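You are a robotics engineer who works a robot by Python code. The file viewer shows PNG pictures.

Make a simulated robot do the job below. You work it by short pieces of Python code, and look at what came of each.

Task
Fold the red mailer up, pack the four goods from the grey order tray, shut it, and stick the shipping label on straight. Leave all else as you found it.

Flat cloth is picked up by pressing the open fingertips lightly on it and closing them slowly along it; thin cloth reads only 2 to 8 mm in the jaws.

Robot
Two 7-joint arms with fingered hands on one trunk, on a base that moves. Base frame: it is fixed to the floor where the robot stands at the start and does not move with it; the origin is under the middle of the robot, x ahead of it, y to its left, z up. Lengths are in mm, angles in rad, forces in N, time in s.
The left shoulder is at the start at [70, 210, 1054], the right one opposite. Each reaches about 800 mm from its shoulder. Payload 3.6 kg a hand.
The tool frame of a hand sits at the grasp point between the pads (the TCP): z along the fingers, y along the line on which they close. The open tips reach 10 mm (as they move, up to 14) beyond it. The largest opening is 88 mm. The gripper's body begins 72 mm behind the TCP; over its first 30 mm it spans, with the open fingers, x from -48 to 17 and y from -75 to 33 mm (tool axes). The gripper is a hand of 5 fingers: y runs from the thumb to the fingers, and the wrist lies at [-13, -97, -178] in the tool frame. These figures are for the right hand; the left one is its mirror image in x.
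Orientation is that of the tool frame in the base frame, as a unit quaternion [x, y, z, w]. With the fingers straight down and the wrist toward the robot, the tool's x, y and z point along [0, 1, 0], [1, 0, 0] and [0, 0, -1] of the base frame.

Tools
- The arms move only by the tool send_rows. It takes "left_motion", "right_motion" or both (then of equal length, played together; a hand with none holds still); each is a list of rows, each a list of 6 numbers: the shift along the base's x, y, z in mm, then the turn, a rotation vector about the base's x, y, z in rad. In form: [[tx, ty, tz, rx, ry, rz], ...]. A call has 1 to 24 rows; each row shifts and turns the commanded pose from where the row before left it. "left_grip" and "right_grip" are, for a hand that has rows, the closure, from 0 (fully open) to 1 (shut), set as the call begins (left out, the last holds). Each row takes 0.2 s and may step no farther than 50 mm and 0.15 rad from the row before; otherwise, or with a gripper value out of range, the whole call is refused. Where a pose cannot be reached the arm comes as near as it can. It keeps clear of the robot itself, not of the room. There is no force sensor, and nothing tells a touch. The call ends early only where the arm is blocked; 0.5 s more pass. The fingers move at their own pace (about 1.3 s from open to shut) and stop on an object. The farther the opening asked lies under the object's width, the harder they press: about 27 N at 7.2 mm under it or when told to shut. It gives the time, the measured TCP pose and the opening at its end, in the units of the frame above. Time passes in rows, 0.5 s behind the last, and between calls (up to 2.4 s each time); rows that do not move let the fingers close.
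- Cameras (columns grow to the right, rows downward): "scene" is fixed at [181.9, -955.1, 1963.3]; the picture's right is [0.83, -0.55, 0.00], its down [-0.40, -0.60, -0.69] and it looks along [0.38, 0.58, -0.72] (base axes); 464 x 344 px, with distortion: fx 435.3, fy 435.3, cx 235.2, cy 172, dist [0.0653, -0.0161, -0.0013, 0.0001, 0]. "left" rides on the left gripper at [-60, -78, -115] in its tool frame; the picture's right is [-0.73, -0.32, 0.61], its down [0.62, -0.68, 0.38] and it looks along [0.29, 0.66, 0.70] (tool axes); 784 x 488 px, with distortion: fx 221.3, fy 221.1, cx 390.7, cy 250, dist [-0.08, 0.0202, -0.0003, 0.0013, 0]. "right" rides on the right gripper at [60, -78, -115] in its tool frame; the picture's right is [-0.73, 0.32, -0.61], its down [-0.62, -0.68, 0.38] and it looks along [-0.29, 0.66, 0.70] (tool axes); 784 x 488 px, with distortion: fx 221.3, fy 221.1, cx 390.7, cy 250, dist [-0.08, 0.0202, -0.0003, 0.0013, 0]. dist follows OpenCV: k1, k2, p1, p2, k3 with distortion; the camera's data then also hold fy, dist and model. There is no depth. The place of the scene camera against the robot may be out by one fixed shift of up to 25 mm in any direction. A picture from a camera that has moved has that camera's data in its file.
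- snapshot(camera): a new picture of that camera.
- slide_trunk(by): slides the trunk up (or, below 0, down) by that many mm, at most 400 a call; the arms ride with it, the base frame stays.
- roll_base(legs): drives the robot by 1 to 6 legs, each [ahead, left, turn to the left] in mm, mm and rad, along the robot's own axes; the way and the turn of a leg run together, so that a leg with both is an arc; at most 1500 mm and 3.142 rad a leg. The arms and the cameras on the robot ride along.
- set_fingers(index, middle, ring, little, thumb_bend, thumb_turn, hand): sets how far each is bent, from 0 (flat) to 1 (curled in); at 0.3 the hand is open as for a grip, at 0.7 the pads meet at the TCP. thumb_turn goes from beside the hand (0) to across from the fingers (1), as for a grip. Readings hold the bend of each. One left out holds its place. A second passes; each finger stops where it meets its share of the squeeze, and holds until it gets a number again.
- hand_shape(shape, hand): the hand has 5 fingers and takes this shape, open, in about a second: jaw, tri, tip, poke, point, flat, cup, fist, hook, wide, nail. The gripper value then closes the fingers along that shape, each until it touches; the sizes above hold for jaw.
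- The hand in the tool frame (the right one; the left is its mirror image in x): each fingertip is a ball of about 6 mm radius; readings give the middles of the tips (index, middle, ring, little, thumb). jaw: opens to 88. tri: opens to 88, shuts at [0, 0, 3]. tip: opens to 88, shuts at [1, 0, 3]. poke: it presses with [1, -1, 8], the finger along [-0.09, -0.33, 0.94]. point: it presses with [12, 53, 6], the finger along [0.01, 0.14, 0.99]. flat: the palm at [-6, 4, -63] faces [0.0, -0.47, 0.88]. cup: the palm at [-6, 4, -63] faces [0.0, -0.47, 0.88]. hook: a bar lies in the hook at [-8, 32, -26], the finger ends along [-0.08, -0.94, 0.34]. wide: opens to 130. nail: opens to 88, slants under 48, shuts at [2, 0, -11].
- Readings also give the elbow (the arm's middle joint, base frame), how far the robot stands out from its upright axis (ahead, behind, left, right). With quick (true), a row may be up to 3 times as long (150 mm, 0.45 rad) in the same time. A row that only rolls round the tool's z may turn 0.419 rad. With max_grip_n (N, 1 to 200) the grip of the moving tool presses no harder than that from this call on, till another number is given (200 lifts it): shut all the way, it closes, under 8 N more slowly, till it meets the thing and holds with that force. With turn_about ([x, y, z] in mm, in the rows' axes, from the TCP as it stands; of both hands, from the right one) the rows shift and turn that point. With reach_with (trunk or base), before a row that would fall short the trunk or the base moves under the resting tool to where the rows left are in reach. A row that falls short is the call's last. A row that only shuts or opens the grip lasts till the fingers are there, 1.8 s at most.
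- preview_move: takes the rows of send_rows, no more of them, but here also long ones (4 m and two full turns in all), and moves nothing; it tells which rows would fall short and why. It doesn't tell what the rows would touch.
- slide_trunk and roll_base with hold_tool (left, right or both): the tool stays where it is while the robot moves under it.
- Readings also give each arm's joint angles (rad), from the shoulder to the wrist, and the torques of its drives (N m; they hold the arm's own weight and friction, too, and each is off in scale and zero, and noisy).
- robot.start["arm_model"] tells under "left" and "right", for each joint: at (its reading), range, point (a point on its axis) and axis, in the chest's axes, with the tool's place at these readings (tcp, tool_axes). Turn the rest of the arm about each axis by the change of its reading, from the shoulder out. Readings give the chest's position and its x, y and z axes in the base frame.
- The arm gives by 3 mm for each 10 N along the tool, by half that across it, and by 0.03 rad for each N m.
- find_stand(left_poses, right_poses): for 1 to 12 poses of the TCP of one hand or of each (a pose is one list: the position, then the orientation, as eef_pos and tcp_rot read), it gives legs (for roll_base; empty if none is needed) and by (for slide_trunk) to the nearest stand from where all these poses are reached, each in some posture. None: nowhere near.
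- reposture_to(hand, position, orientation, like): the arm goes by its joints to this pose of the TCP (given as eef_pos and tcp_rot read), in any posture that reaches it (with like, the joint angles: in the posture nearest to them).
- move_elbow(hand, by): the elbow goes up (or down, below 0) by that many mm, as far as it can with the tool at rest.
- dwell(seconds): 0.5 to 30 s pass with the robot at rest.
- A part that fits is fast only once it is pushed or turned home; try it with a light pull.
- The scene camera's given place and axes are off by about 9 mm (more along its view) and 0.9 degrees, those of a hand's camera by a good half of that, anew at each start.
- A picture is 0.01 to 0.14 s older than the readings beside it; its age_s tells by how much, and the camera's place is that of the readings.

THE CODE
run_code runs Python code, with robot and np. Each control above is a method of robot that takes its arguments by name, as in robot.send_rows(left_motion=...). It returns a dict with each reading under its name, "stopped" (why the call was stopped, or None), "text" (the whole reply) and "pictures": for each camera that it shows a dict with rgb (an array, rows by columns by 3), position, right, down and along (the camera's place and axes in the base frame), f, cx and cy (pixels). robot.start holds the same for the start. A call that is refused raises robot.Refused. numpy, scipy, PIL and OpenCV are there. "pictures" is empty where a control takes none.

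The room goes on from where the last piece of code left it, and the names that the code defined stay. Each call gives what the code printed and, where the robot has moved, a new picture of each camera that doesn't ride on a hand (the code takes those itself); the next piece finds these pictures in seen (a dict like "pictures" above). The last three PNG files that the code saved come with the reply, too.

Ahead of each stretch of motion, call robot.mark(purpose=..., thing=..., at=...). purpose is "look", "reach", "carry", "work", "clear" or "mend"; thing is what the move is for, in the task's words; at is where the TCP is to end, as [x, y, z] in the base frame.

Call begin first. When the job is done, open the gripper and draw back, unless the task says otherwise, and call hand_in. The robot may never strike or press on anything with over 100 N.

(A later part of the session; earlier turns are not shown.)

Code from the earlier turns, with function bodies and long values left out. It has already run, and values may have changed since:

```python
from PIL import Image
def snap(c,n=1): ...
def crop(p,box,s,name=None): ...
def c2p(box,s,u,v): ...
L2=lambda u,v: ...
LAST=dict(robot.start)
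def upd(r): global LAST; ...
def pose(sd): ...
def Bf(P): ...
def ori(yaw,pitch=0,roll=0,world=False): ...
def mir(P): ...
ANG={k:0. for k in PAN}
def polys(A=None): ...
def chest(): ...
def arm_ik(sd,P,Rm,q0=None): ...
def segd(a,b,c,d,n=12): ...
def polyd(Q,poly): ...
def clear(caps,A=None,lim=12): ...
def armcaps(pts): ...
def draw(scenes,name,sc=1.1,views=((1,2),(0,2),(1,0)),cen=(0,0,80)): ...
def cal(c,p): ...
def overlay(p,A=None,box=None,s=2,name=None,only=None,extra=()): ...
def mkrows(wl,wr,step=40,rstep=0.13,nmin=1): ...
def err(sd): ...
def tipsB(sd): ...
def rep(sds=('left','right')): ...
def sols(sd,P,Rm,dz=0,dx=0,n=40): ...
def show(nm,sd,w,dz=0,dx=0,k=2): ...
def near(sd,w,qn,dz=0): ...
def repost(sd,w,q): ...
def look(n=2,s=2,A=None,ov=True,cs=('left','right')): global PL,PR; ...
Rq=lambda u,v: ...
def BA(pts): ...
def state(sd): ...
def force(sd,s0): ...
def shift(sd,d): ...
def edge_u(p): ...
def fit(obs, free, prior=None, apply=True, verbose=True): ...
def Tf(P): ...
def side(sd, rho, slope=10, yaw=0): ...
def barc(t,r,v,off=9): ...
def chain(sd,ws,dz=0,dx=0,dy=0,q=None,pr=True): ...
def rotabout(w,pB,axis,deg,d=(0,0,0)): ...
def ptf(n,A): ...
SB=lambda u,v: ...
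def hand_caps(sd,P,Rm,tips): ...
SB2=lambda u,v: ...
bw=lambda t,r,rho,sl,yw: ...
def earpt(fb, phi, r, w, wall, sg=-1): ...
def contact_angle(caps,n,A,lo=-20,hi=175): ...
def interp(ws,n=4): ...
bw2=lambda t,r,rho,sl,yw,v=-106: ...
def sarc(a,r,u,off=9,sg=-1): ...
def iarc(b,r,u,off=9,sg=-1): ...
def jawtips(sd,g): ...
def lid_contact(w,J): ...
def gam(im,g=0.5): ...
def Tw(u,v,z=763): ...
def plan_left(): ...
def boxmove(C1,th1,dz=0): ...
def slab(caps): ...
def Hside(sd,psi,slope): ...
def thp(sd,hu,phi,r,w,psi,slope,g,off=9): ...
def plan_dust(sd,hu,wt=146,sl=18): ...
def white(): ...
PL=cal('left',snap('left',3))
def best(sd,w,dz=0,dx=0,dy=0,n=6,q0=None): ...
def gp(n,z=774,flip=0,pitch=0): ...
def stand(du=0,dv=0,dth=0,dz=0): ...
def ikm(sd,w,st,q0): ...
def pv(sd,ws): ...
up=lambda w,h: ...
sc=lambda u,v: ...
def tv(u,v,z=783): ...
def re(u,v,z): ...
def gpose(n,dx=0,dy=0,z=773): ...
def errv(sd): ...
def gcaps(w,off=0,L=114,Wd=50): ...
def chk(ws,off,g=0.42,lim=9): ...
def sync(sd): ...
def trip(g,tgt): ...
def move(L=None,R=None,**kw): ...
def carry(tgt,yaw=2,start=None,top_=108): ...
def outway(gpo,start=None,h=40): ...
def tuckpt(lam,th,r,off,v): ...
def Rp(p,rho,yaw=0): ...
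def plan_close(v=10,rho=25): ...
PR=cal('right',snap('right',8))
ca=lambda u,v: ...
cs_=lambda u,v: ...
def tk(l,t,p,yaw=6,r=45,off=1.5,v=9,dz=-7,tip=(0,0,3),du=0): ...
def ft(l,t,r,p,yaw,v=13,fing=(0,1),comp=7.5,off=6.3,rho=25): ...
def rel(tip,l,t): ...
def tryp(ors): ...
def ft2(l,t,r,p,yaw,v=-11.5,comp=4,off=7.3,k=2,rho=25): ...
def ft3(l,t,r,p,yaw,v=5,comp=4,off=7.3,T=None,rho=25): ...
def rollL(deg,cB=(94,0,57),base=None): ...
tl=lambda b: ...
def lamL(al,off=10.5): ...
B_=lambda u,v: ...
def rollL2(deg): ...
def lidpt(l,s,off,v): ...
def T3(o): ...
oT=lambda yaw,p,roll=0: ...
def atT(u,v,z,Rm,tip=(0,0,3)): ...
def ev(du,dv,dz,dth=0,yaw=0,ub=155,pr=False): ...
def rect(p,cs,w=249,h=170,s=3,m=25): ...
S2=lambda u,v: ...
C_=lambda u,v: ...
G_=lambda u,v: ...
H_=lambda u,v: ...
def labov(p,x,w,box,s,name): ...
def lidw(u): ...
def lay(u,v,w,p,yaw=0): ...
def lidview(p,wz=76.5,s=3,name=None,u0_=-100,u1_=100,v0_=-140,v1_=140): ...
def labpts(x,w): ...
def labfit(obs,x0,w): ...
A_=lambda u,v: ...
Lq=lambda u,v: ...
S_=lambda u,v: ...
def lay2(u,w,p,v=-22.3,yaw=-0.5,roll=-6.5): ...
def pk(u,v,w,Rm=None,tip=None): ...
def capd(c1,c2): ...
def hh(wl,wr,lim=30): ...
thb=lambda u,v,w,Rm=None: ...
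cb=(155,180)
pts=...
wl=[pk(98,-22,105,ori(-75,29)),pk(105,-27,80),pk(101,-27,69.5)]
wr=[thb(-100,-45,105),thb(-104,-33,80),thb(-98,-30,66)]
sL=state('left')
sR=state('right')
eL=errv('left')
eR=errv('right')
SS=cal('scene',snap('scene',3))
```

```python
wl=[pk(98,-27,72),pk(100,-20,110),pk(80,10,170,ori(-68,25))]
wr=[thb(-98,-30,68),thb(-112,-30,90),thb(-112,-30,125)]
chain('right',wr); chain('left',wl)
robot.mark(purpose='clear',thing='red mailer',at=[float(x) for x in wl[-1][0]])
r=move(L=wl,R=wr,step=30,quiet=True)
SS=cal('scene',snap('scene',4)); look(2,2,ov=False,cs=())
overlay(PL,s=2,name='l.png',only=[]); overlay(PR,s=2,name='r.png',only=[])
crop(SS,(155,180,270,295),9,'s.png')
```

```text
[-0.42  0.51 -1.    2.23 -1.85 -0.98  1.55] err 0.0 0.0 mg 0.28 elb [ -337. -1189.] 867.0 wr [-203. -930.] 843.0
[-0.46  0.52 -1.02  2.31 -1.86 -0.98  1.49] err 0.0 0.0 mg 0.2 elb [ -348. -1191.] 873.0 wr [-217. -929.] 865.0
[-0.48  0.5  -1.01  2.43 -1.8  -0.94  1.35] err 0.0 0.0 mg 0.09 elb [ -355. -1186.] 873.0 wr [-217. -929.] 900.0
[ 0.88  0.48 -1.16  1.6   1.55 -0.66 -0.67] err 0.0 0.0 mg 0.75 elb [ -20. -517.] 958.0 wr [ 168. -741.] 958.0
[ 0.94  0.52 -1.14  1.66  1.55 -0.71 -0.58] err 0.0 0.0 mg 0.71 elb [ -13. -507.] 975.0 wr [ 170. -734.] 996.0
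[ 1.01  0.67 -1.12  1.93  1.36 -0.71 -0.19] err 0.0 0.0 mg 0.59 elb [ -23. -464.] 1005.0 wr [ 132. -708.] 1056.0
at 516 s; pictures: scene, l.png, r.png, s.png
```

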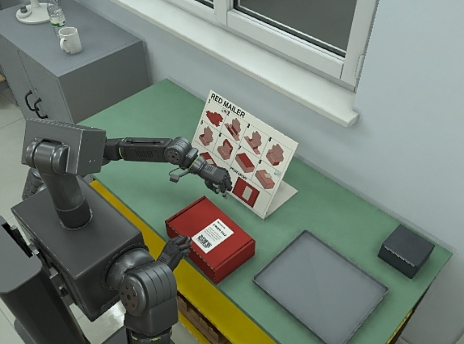

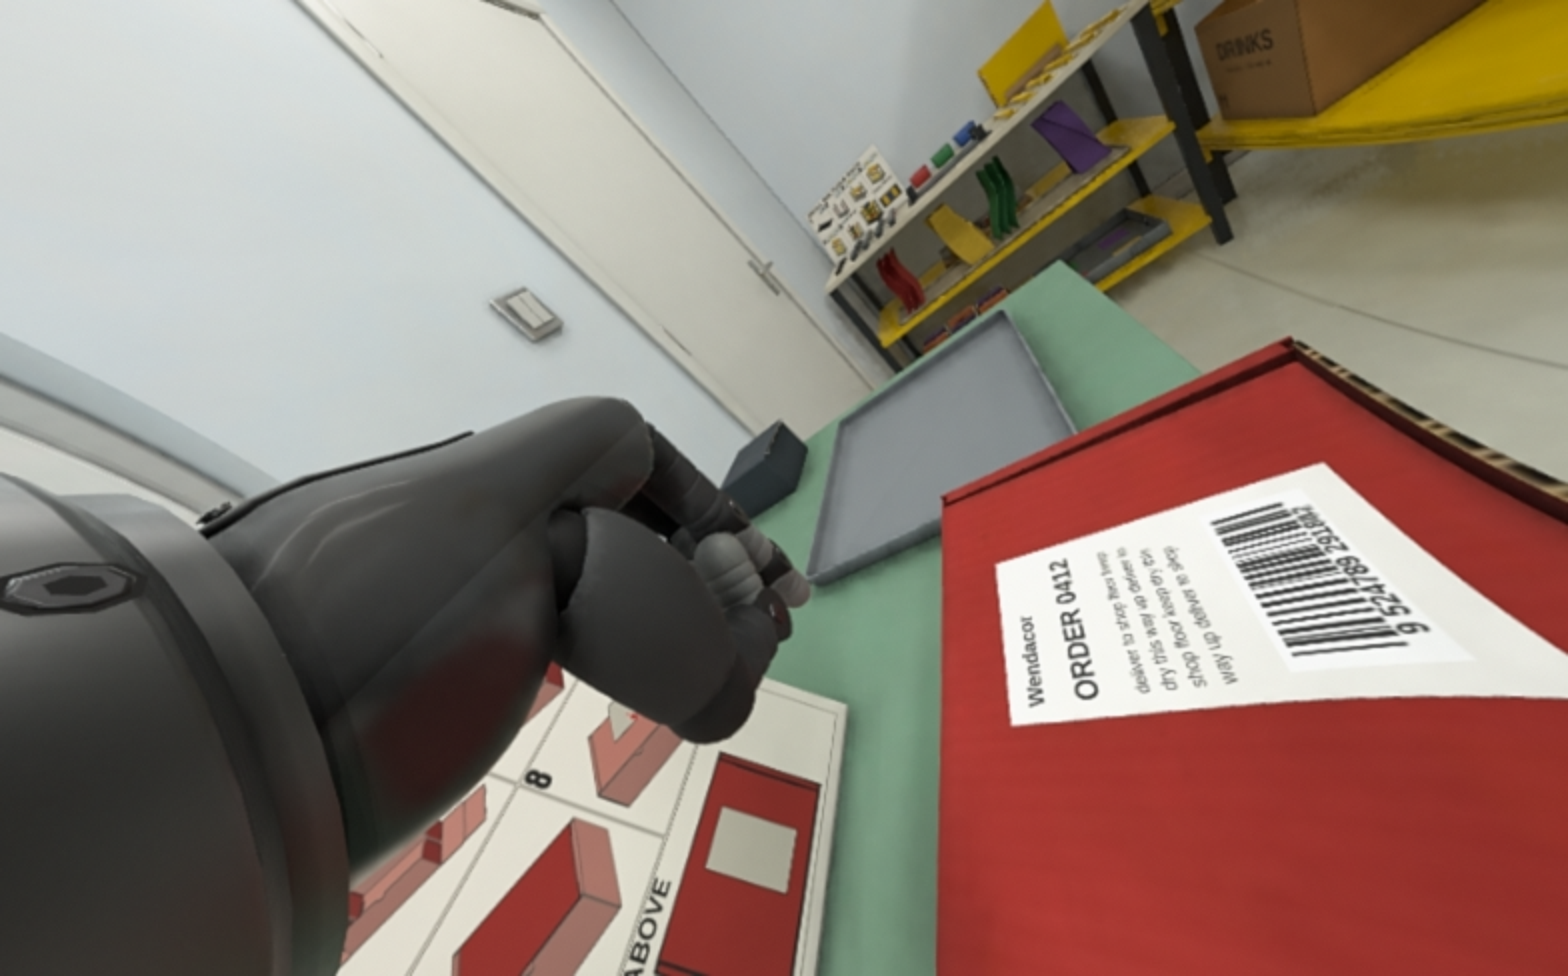

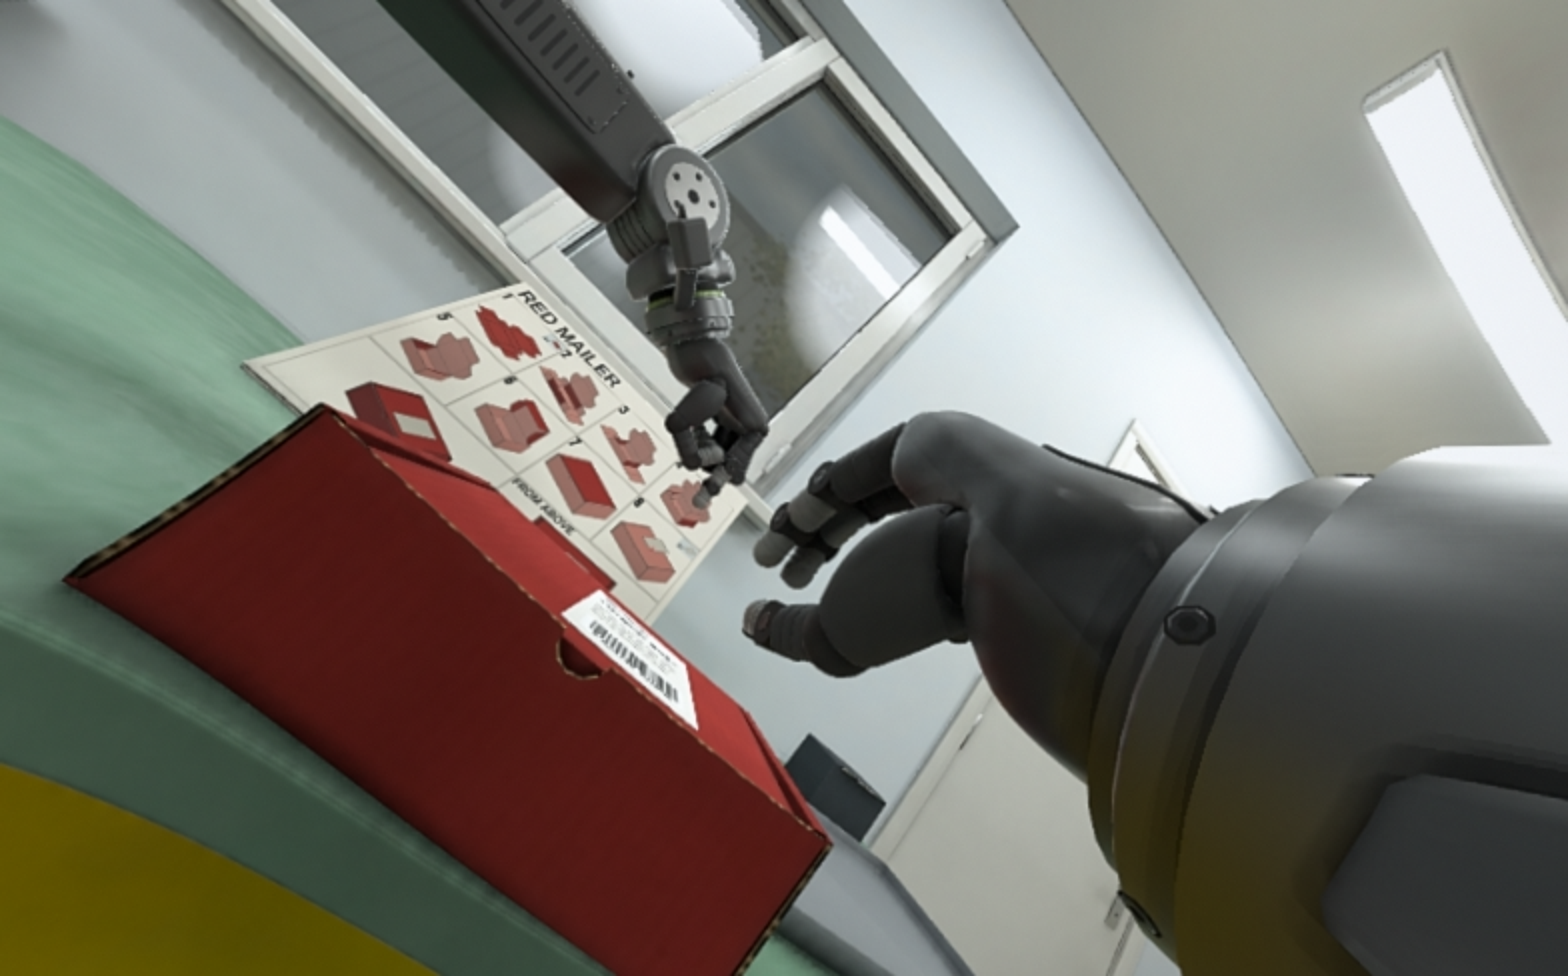

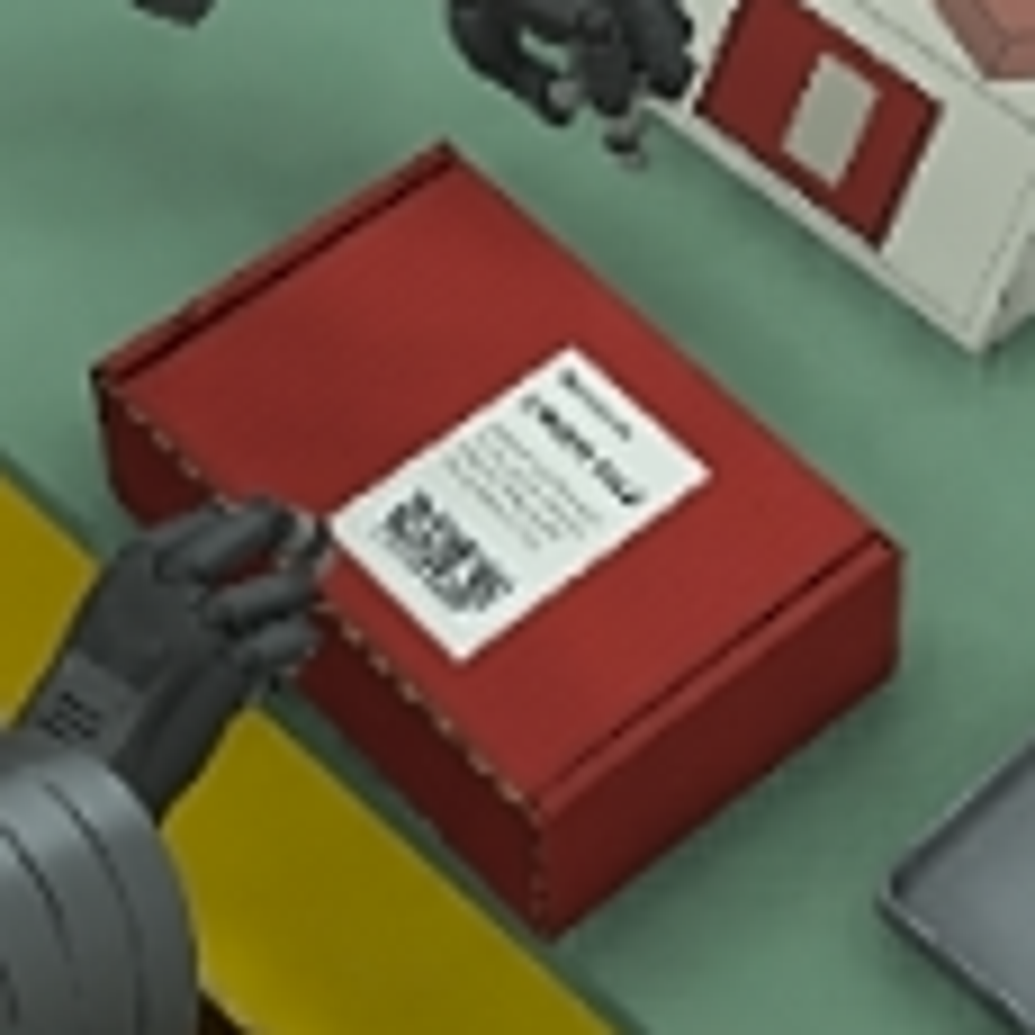

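```python
Image.fromarray(lidview(PL,74.5,4)).save('a.png'); Image.fromarray(lidview(SS,74.5,4)).save('b.png')
cb=(155,180)
pts={'labFL':[(PL,L2(1011,726)),(PR,L2(601,590)),(SS,c2p(cb,9,572,346))],
'labFR':[(PL,L2(995,564)),(PR,L2(686,666)),(SS,c2p(cb,9,712,473))],
'labNR':[(PL,L2(1324,463)),(PR,L2(698,729)),(SS,c2p(cb,9,461,662))],
'labNL':[(PR,L2(560,614)),(SS,c2p(cb,9,324,524))],
'lidFR':[(PL,L2(1297,361)),(SS,c2p(cb,9,530,797))],
'lidBR':[(PL,L2(944,507)),(PR,L2(746,711)),(SS,c2p(cb,9,873,532))]}
X={k:Bf(T3(o)[0]) for k,o in pts.items()}
for k in X: print(k,X[k].round(1))
ang=lambda a,b: round(float(np.degrees(np.arctan2(*(X[a]-X[b])[[1,0]]))),2)
print('label right edge',ang('labFR','labNR'),'left edge',ang('labFL','labNL'),'lid right edge',ang('lidBR','lidFR'))
s0=robot.start['pictures']['scene']['rgb']
Image.fromarray(np.hstack([s0,SS['rgb'].astype(np.uint8)])).resize((1856,688),Image.BICUBIC).save('c.png')
```

```text
labFL [54.1 17.6 76. ]
labFR [ 52.4 -59.2  75.6]
labNR [-62.5 -55.6  73. ]
labNL [-60.   20.7  72.4]
lidFR [ -81.3 -112.3   72.3]
lidBR [  76.6 -118.6   75.6]
label right edge -1.83 left edge -1.6 lid right edge -2.3
at 516 s; pictures: a.png, b.png, c.png
```

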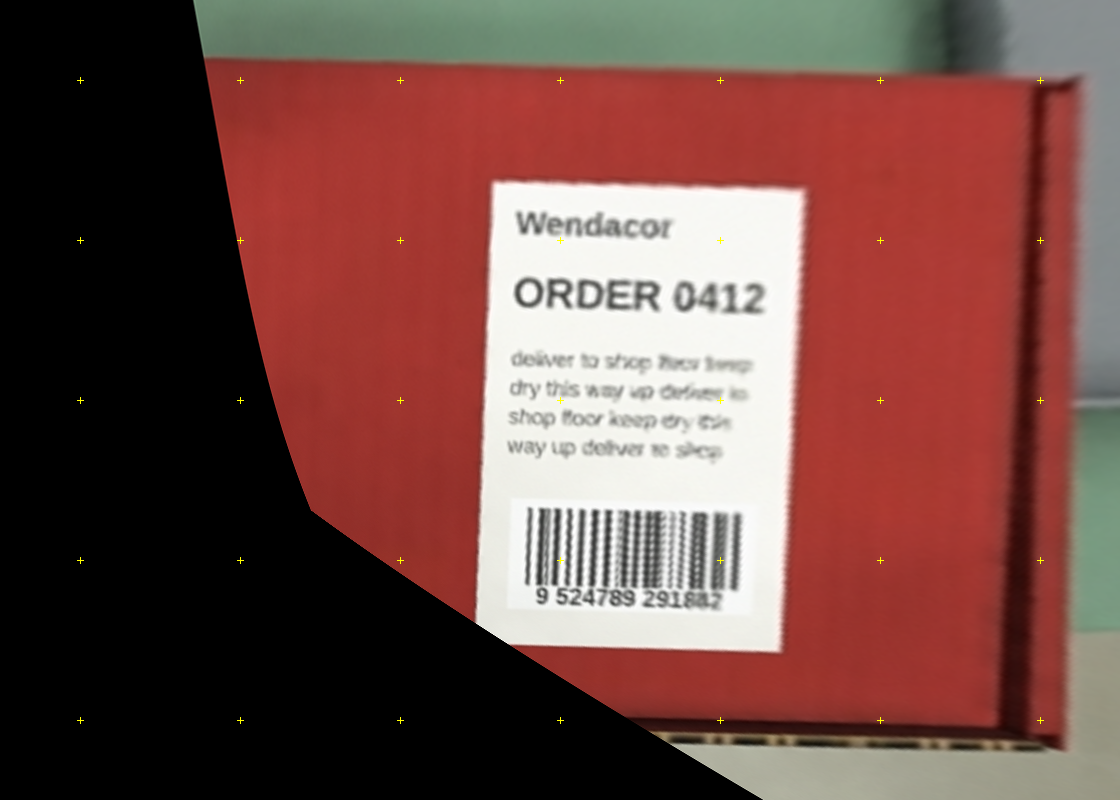

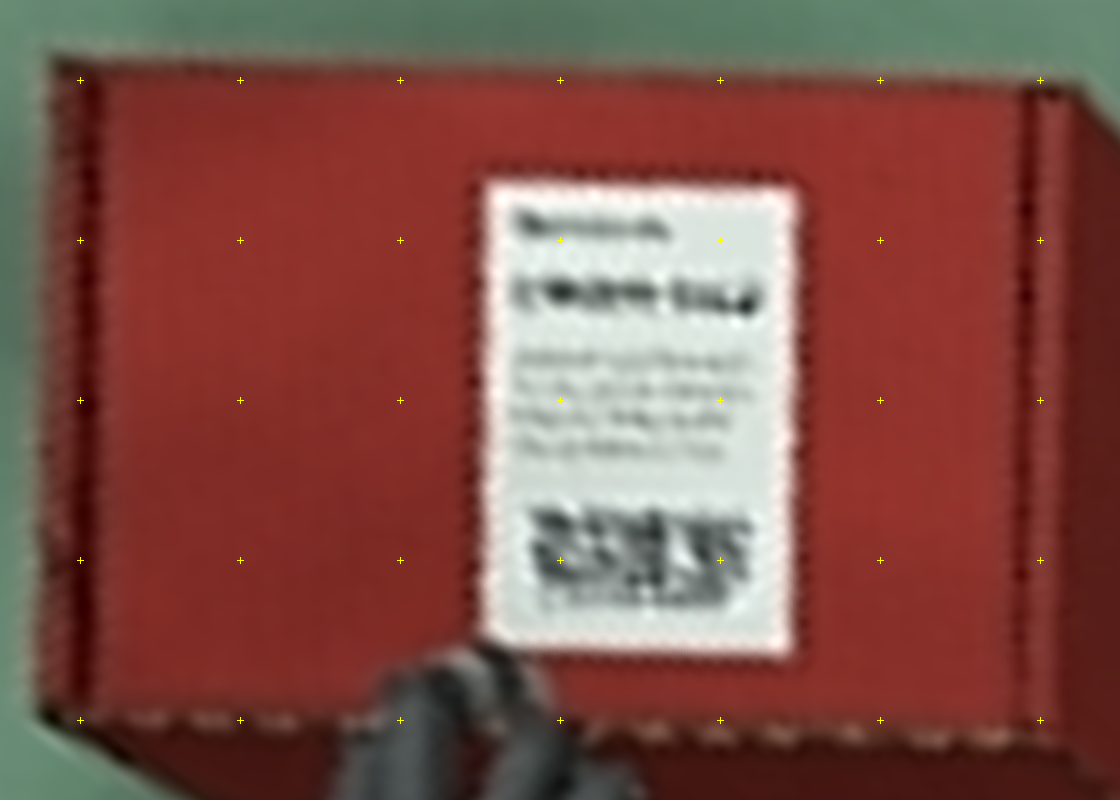

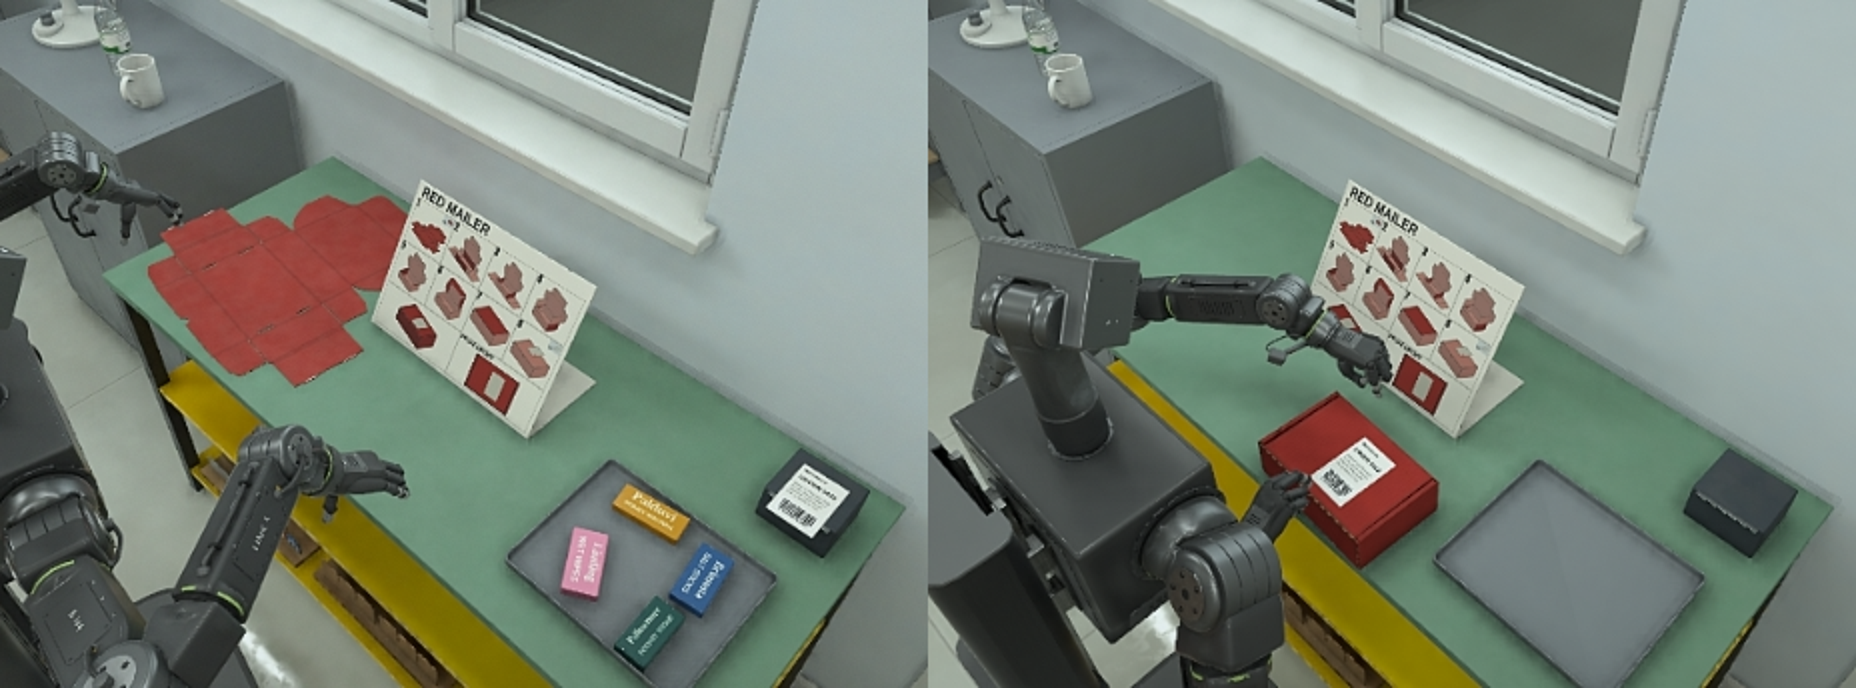

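```python
wl=[pk(50,70,200,ori(-55,28))]; wr=[thb(-120,-30,135)]
chain('right',wr); chain('left',wl)
robot.mark(purpose='clear',thing='red mailer',at=[float(x) for x in wl[-1][0]+[0,0,150]])
r=move(L=wl,R=wr,lg=0,rg=0,step=18,quiet=True)
r=upd(robot.slide_trunk(by=150)); print(r['stopped'])
print(LAST['left_opening'],LAST['right_opening'],LAST['left_shape'],LAST['right_shape'],LAST['left_bend'],LAST['right_bend'])
print(tipsB('left'),tipsB('right'))
SS=cal('scene',snap('scene',4)); look(2,2,ov=False,cs=())
overlay(PR,s=2,name='r.png',only=[]); overlay(PL,s=2,name='l.png',only=[]); crop(SS,(155,180,270,295),9,'s.png')
```

```text
[-0.5   0.5  -1.03  2.46 -1.82 -0.94  1.32] err 0.0 0.0 mg 0.06 elb [ -361. -1186.] 877.0 wr [-225. -929.] 910.0
[ 0.91  0.92 -1.    2.23  1.06 -0.69  0.22] err 0.0 0.0 mg 0.28 elb [ -77. -407.] 1017.0 wr [  66. -655.] 1077.0
None
0.1 82.8 poke tri [0.71, 0.93, 0.95, 0.96, 1.0, 1.0] [0.3, 0.3, 0.95, 0.97, 0.34, 0.98]
[[ 49.5  70.3 351.4]
 [ 43.3  94.3 386. ]
 [ 51.3 106.5 390.5]
 [ 58.1 114.7 395.2]
 [ 35.5  84.5 381.9]] [[ -92.6  -12.2  338.9]
 [ -89.5  -25.3  339.9]
 [-156.2  -51.2  316.4]
 [-160.2  -62.   319.9]
 [-137.   -34.6  253.1]]
at 520 s; pictures: scene, r.png, l.png, s.png
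```

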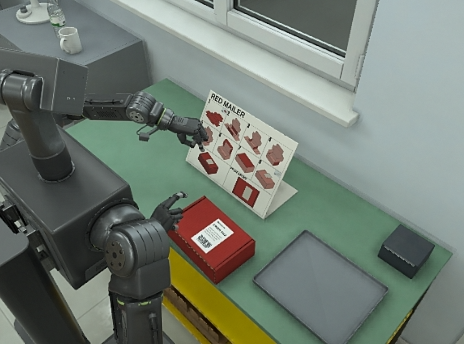

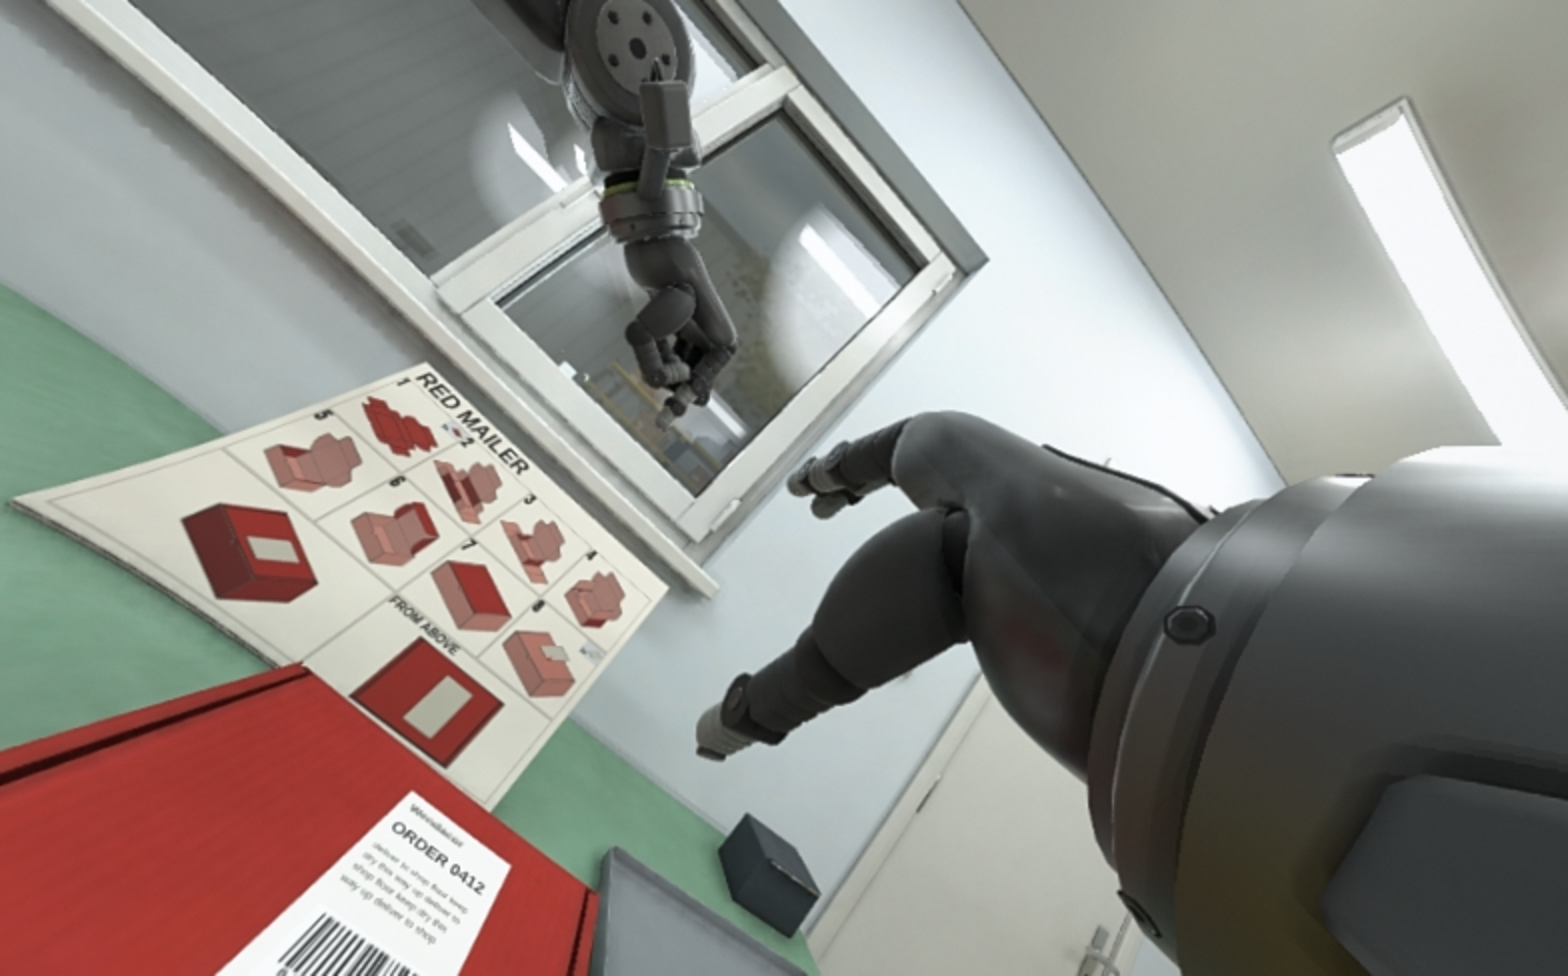

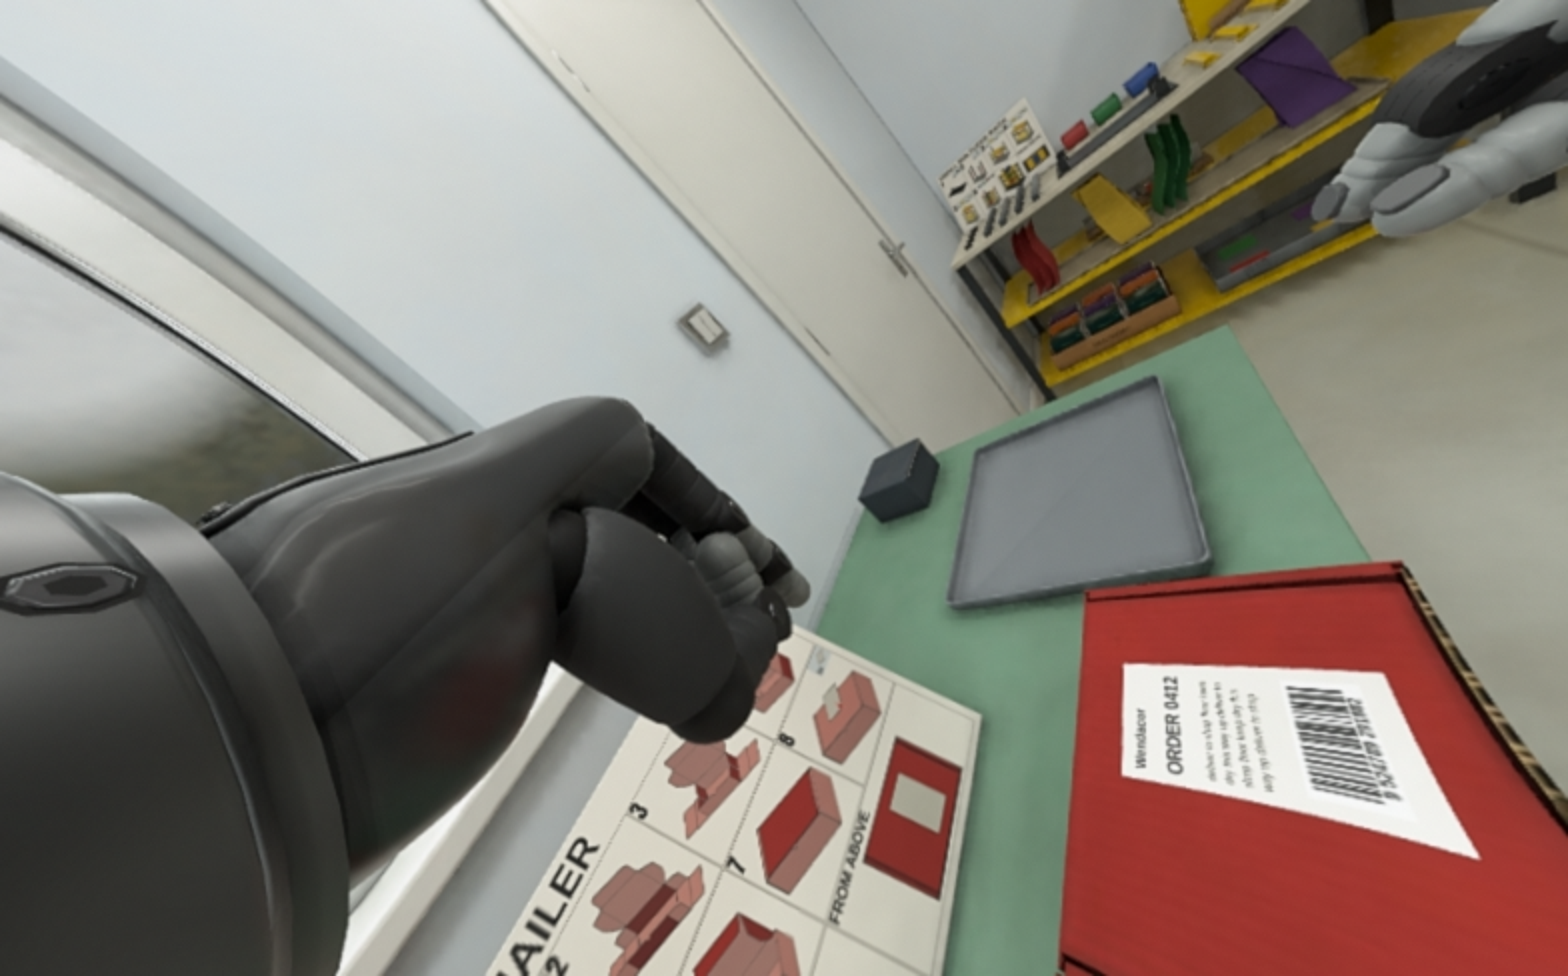

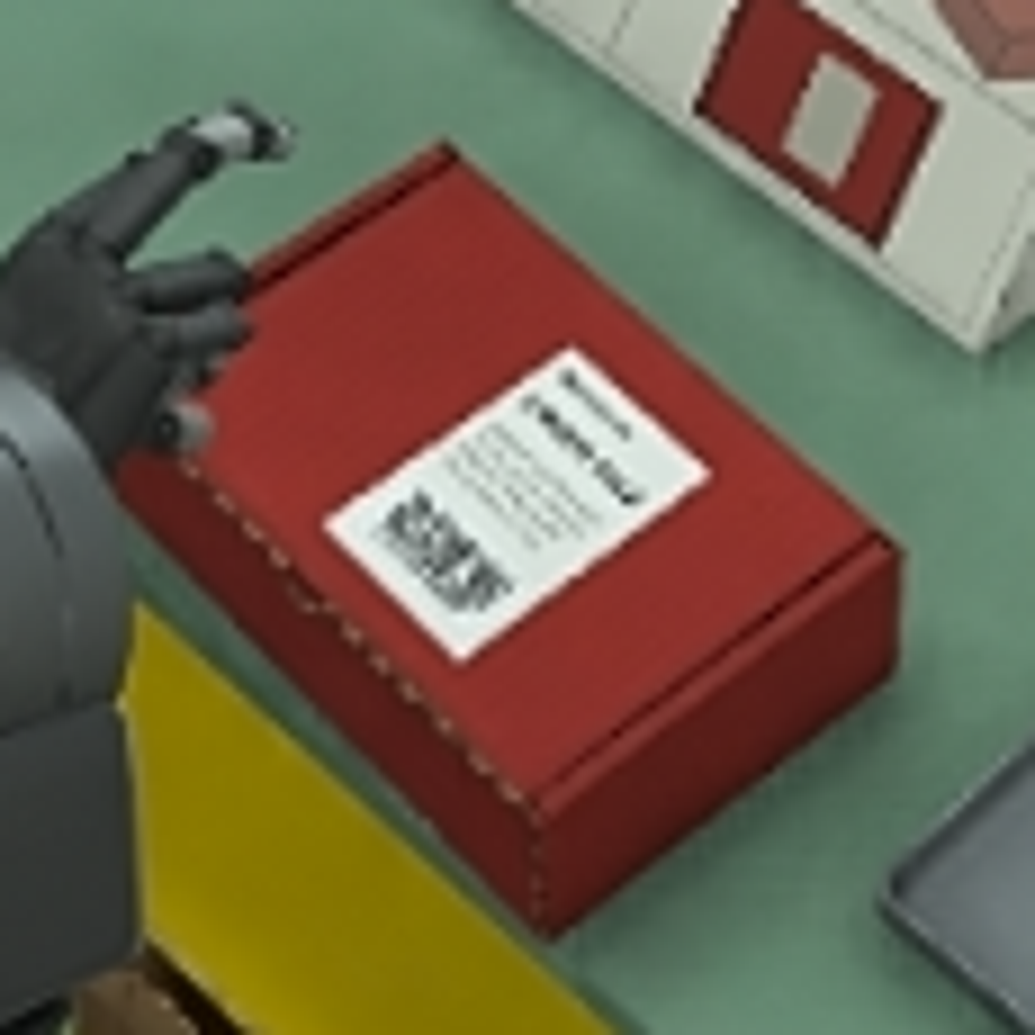

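```python
robot.mark(purpose='clear',thing='red mailer',at=[float(x) for x in pose('left')[0]])
r=upd(robot.hand_shape(shape='jaw',hand='left')); print(r['stopped'],LAST['left_opening'],LAST['right_opening'])
S2=cal('scene',snap('scene',4)); crop(S2,(155,180,270,295),9,'s.png')
print(np.abs(S2['rgb'][200:285,190:260].astype(float)-SS['rgb'][200:285,190:260].astype(float)).mean())
```

```text
None 78.1 82.8
0.7148459383753502
at 523 s; pictures: scene, s.png
```

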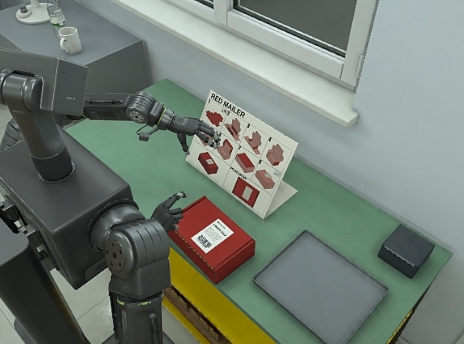

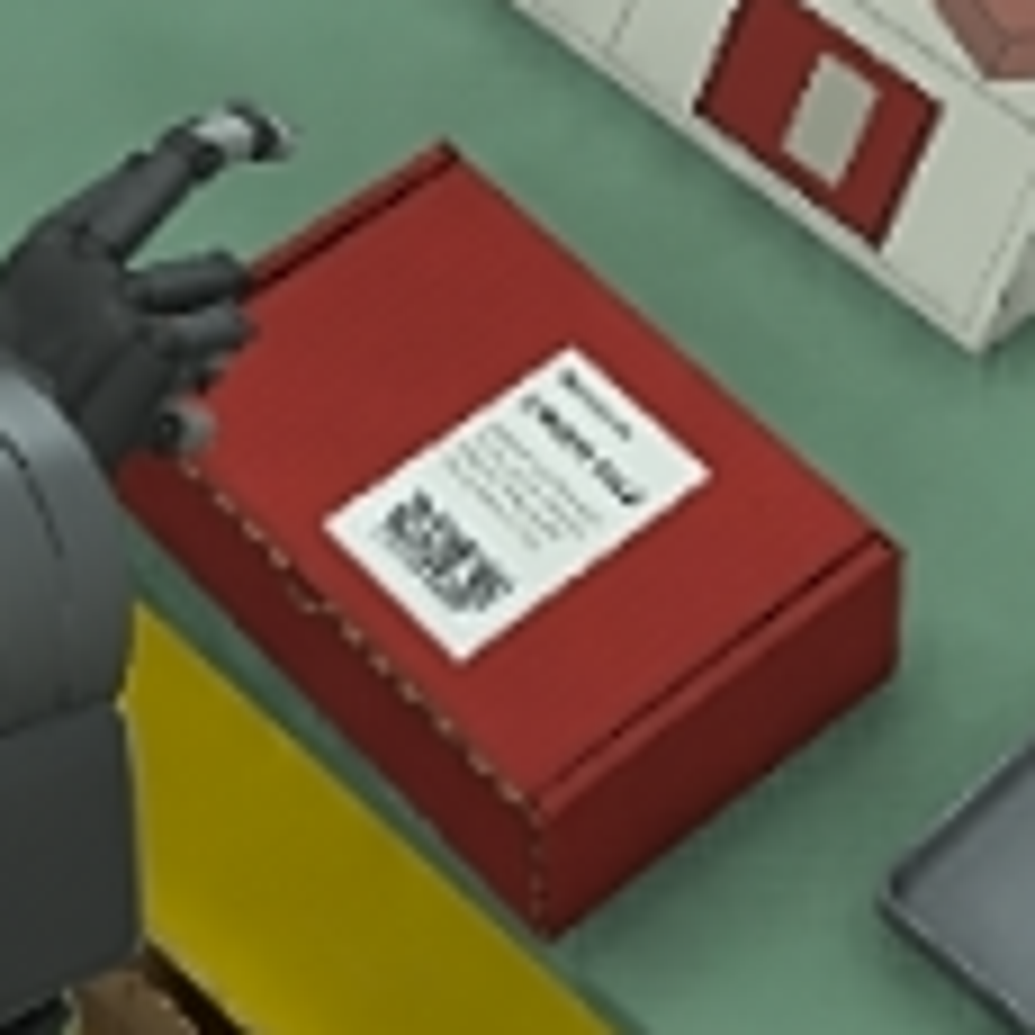

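Request:
hand_in()

```text
Handed in.
```

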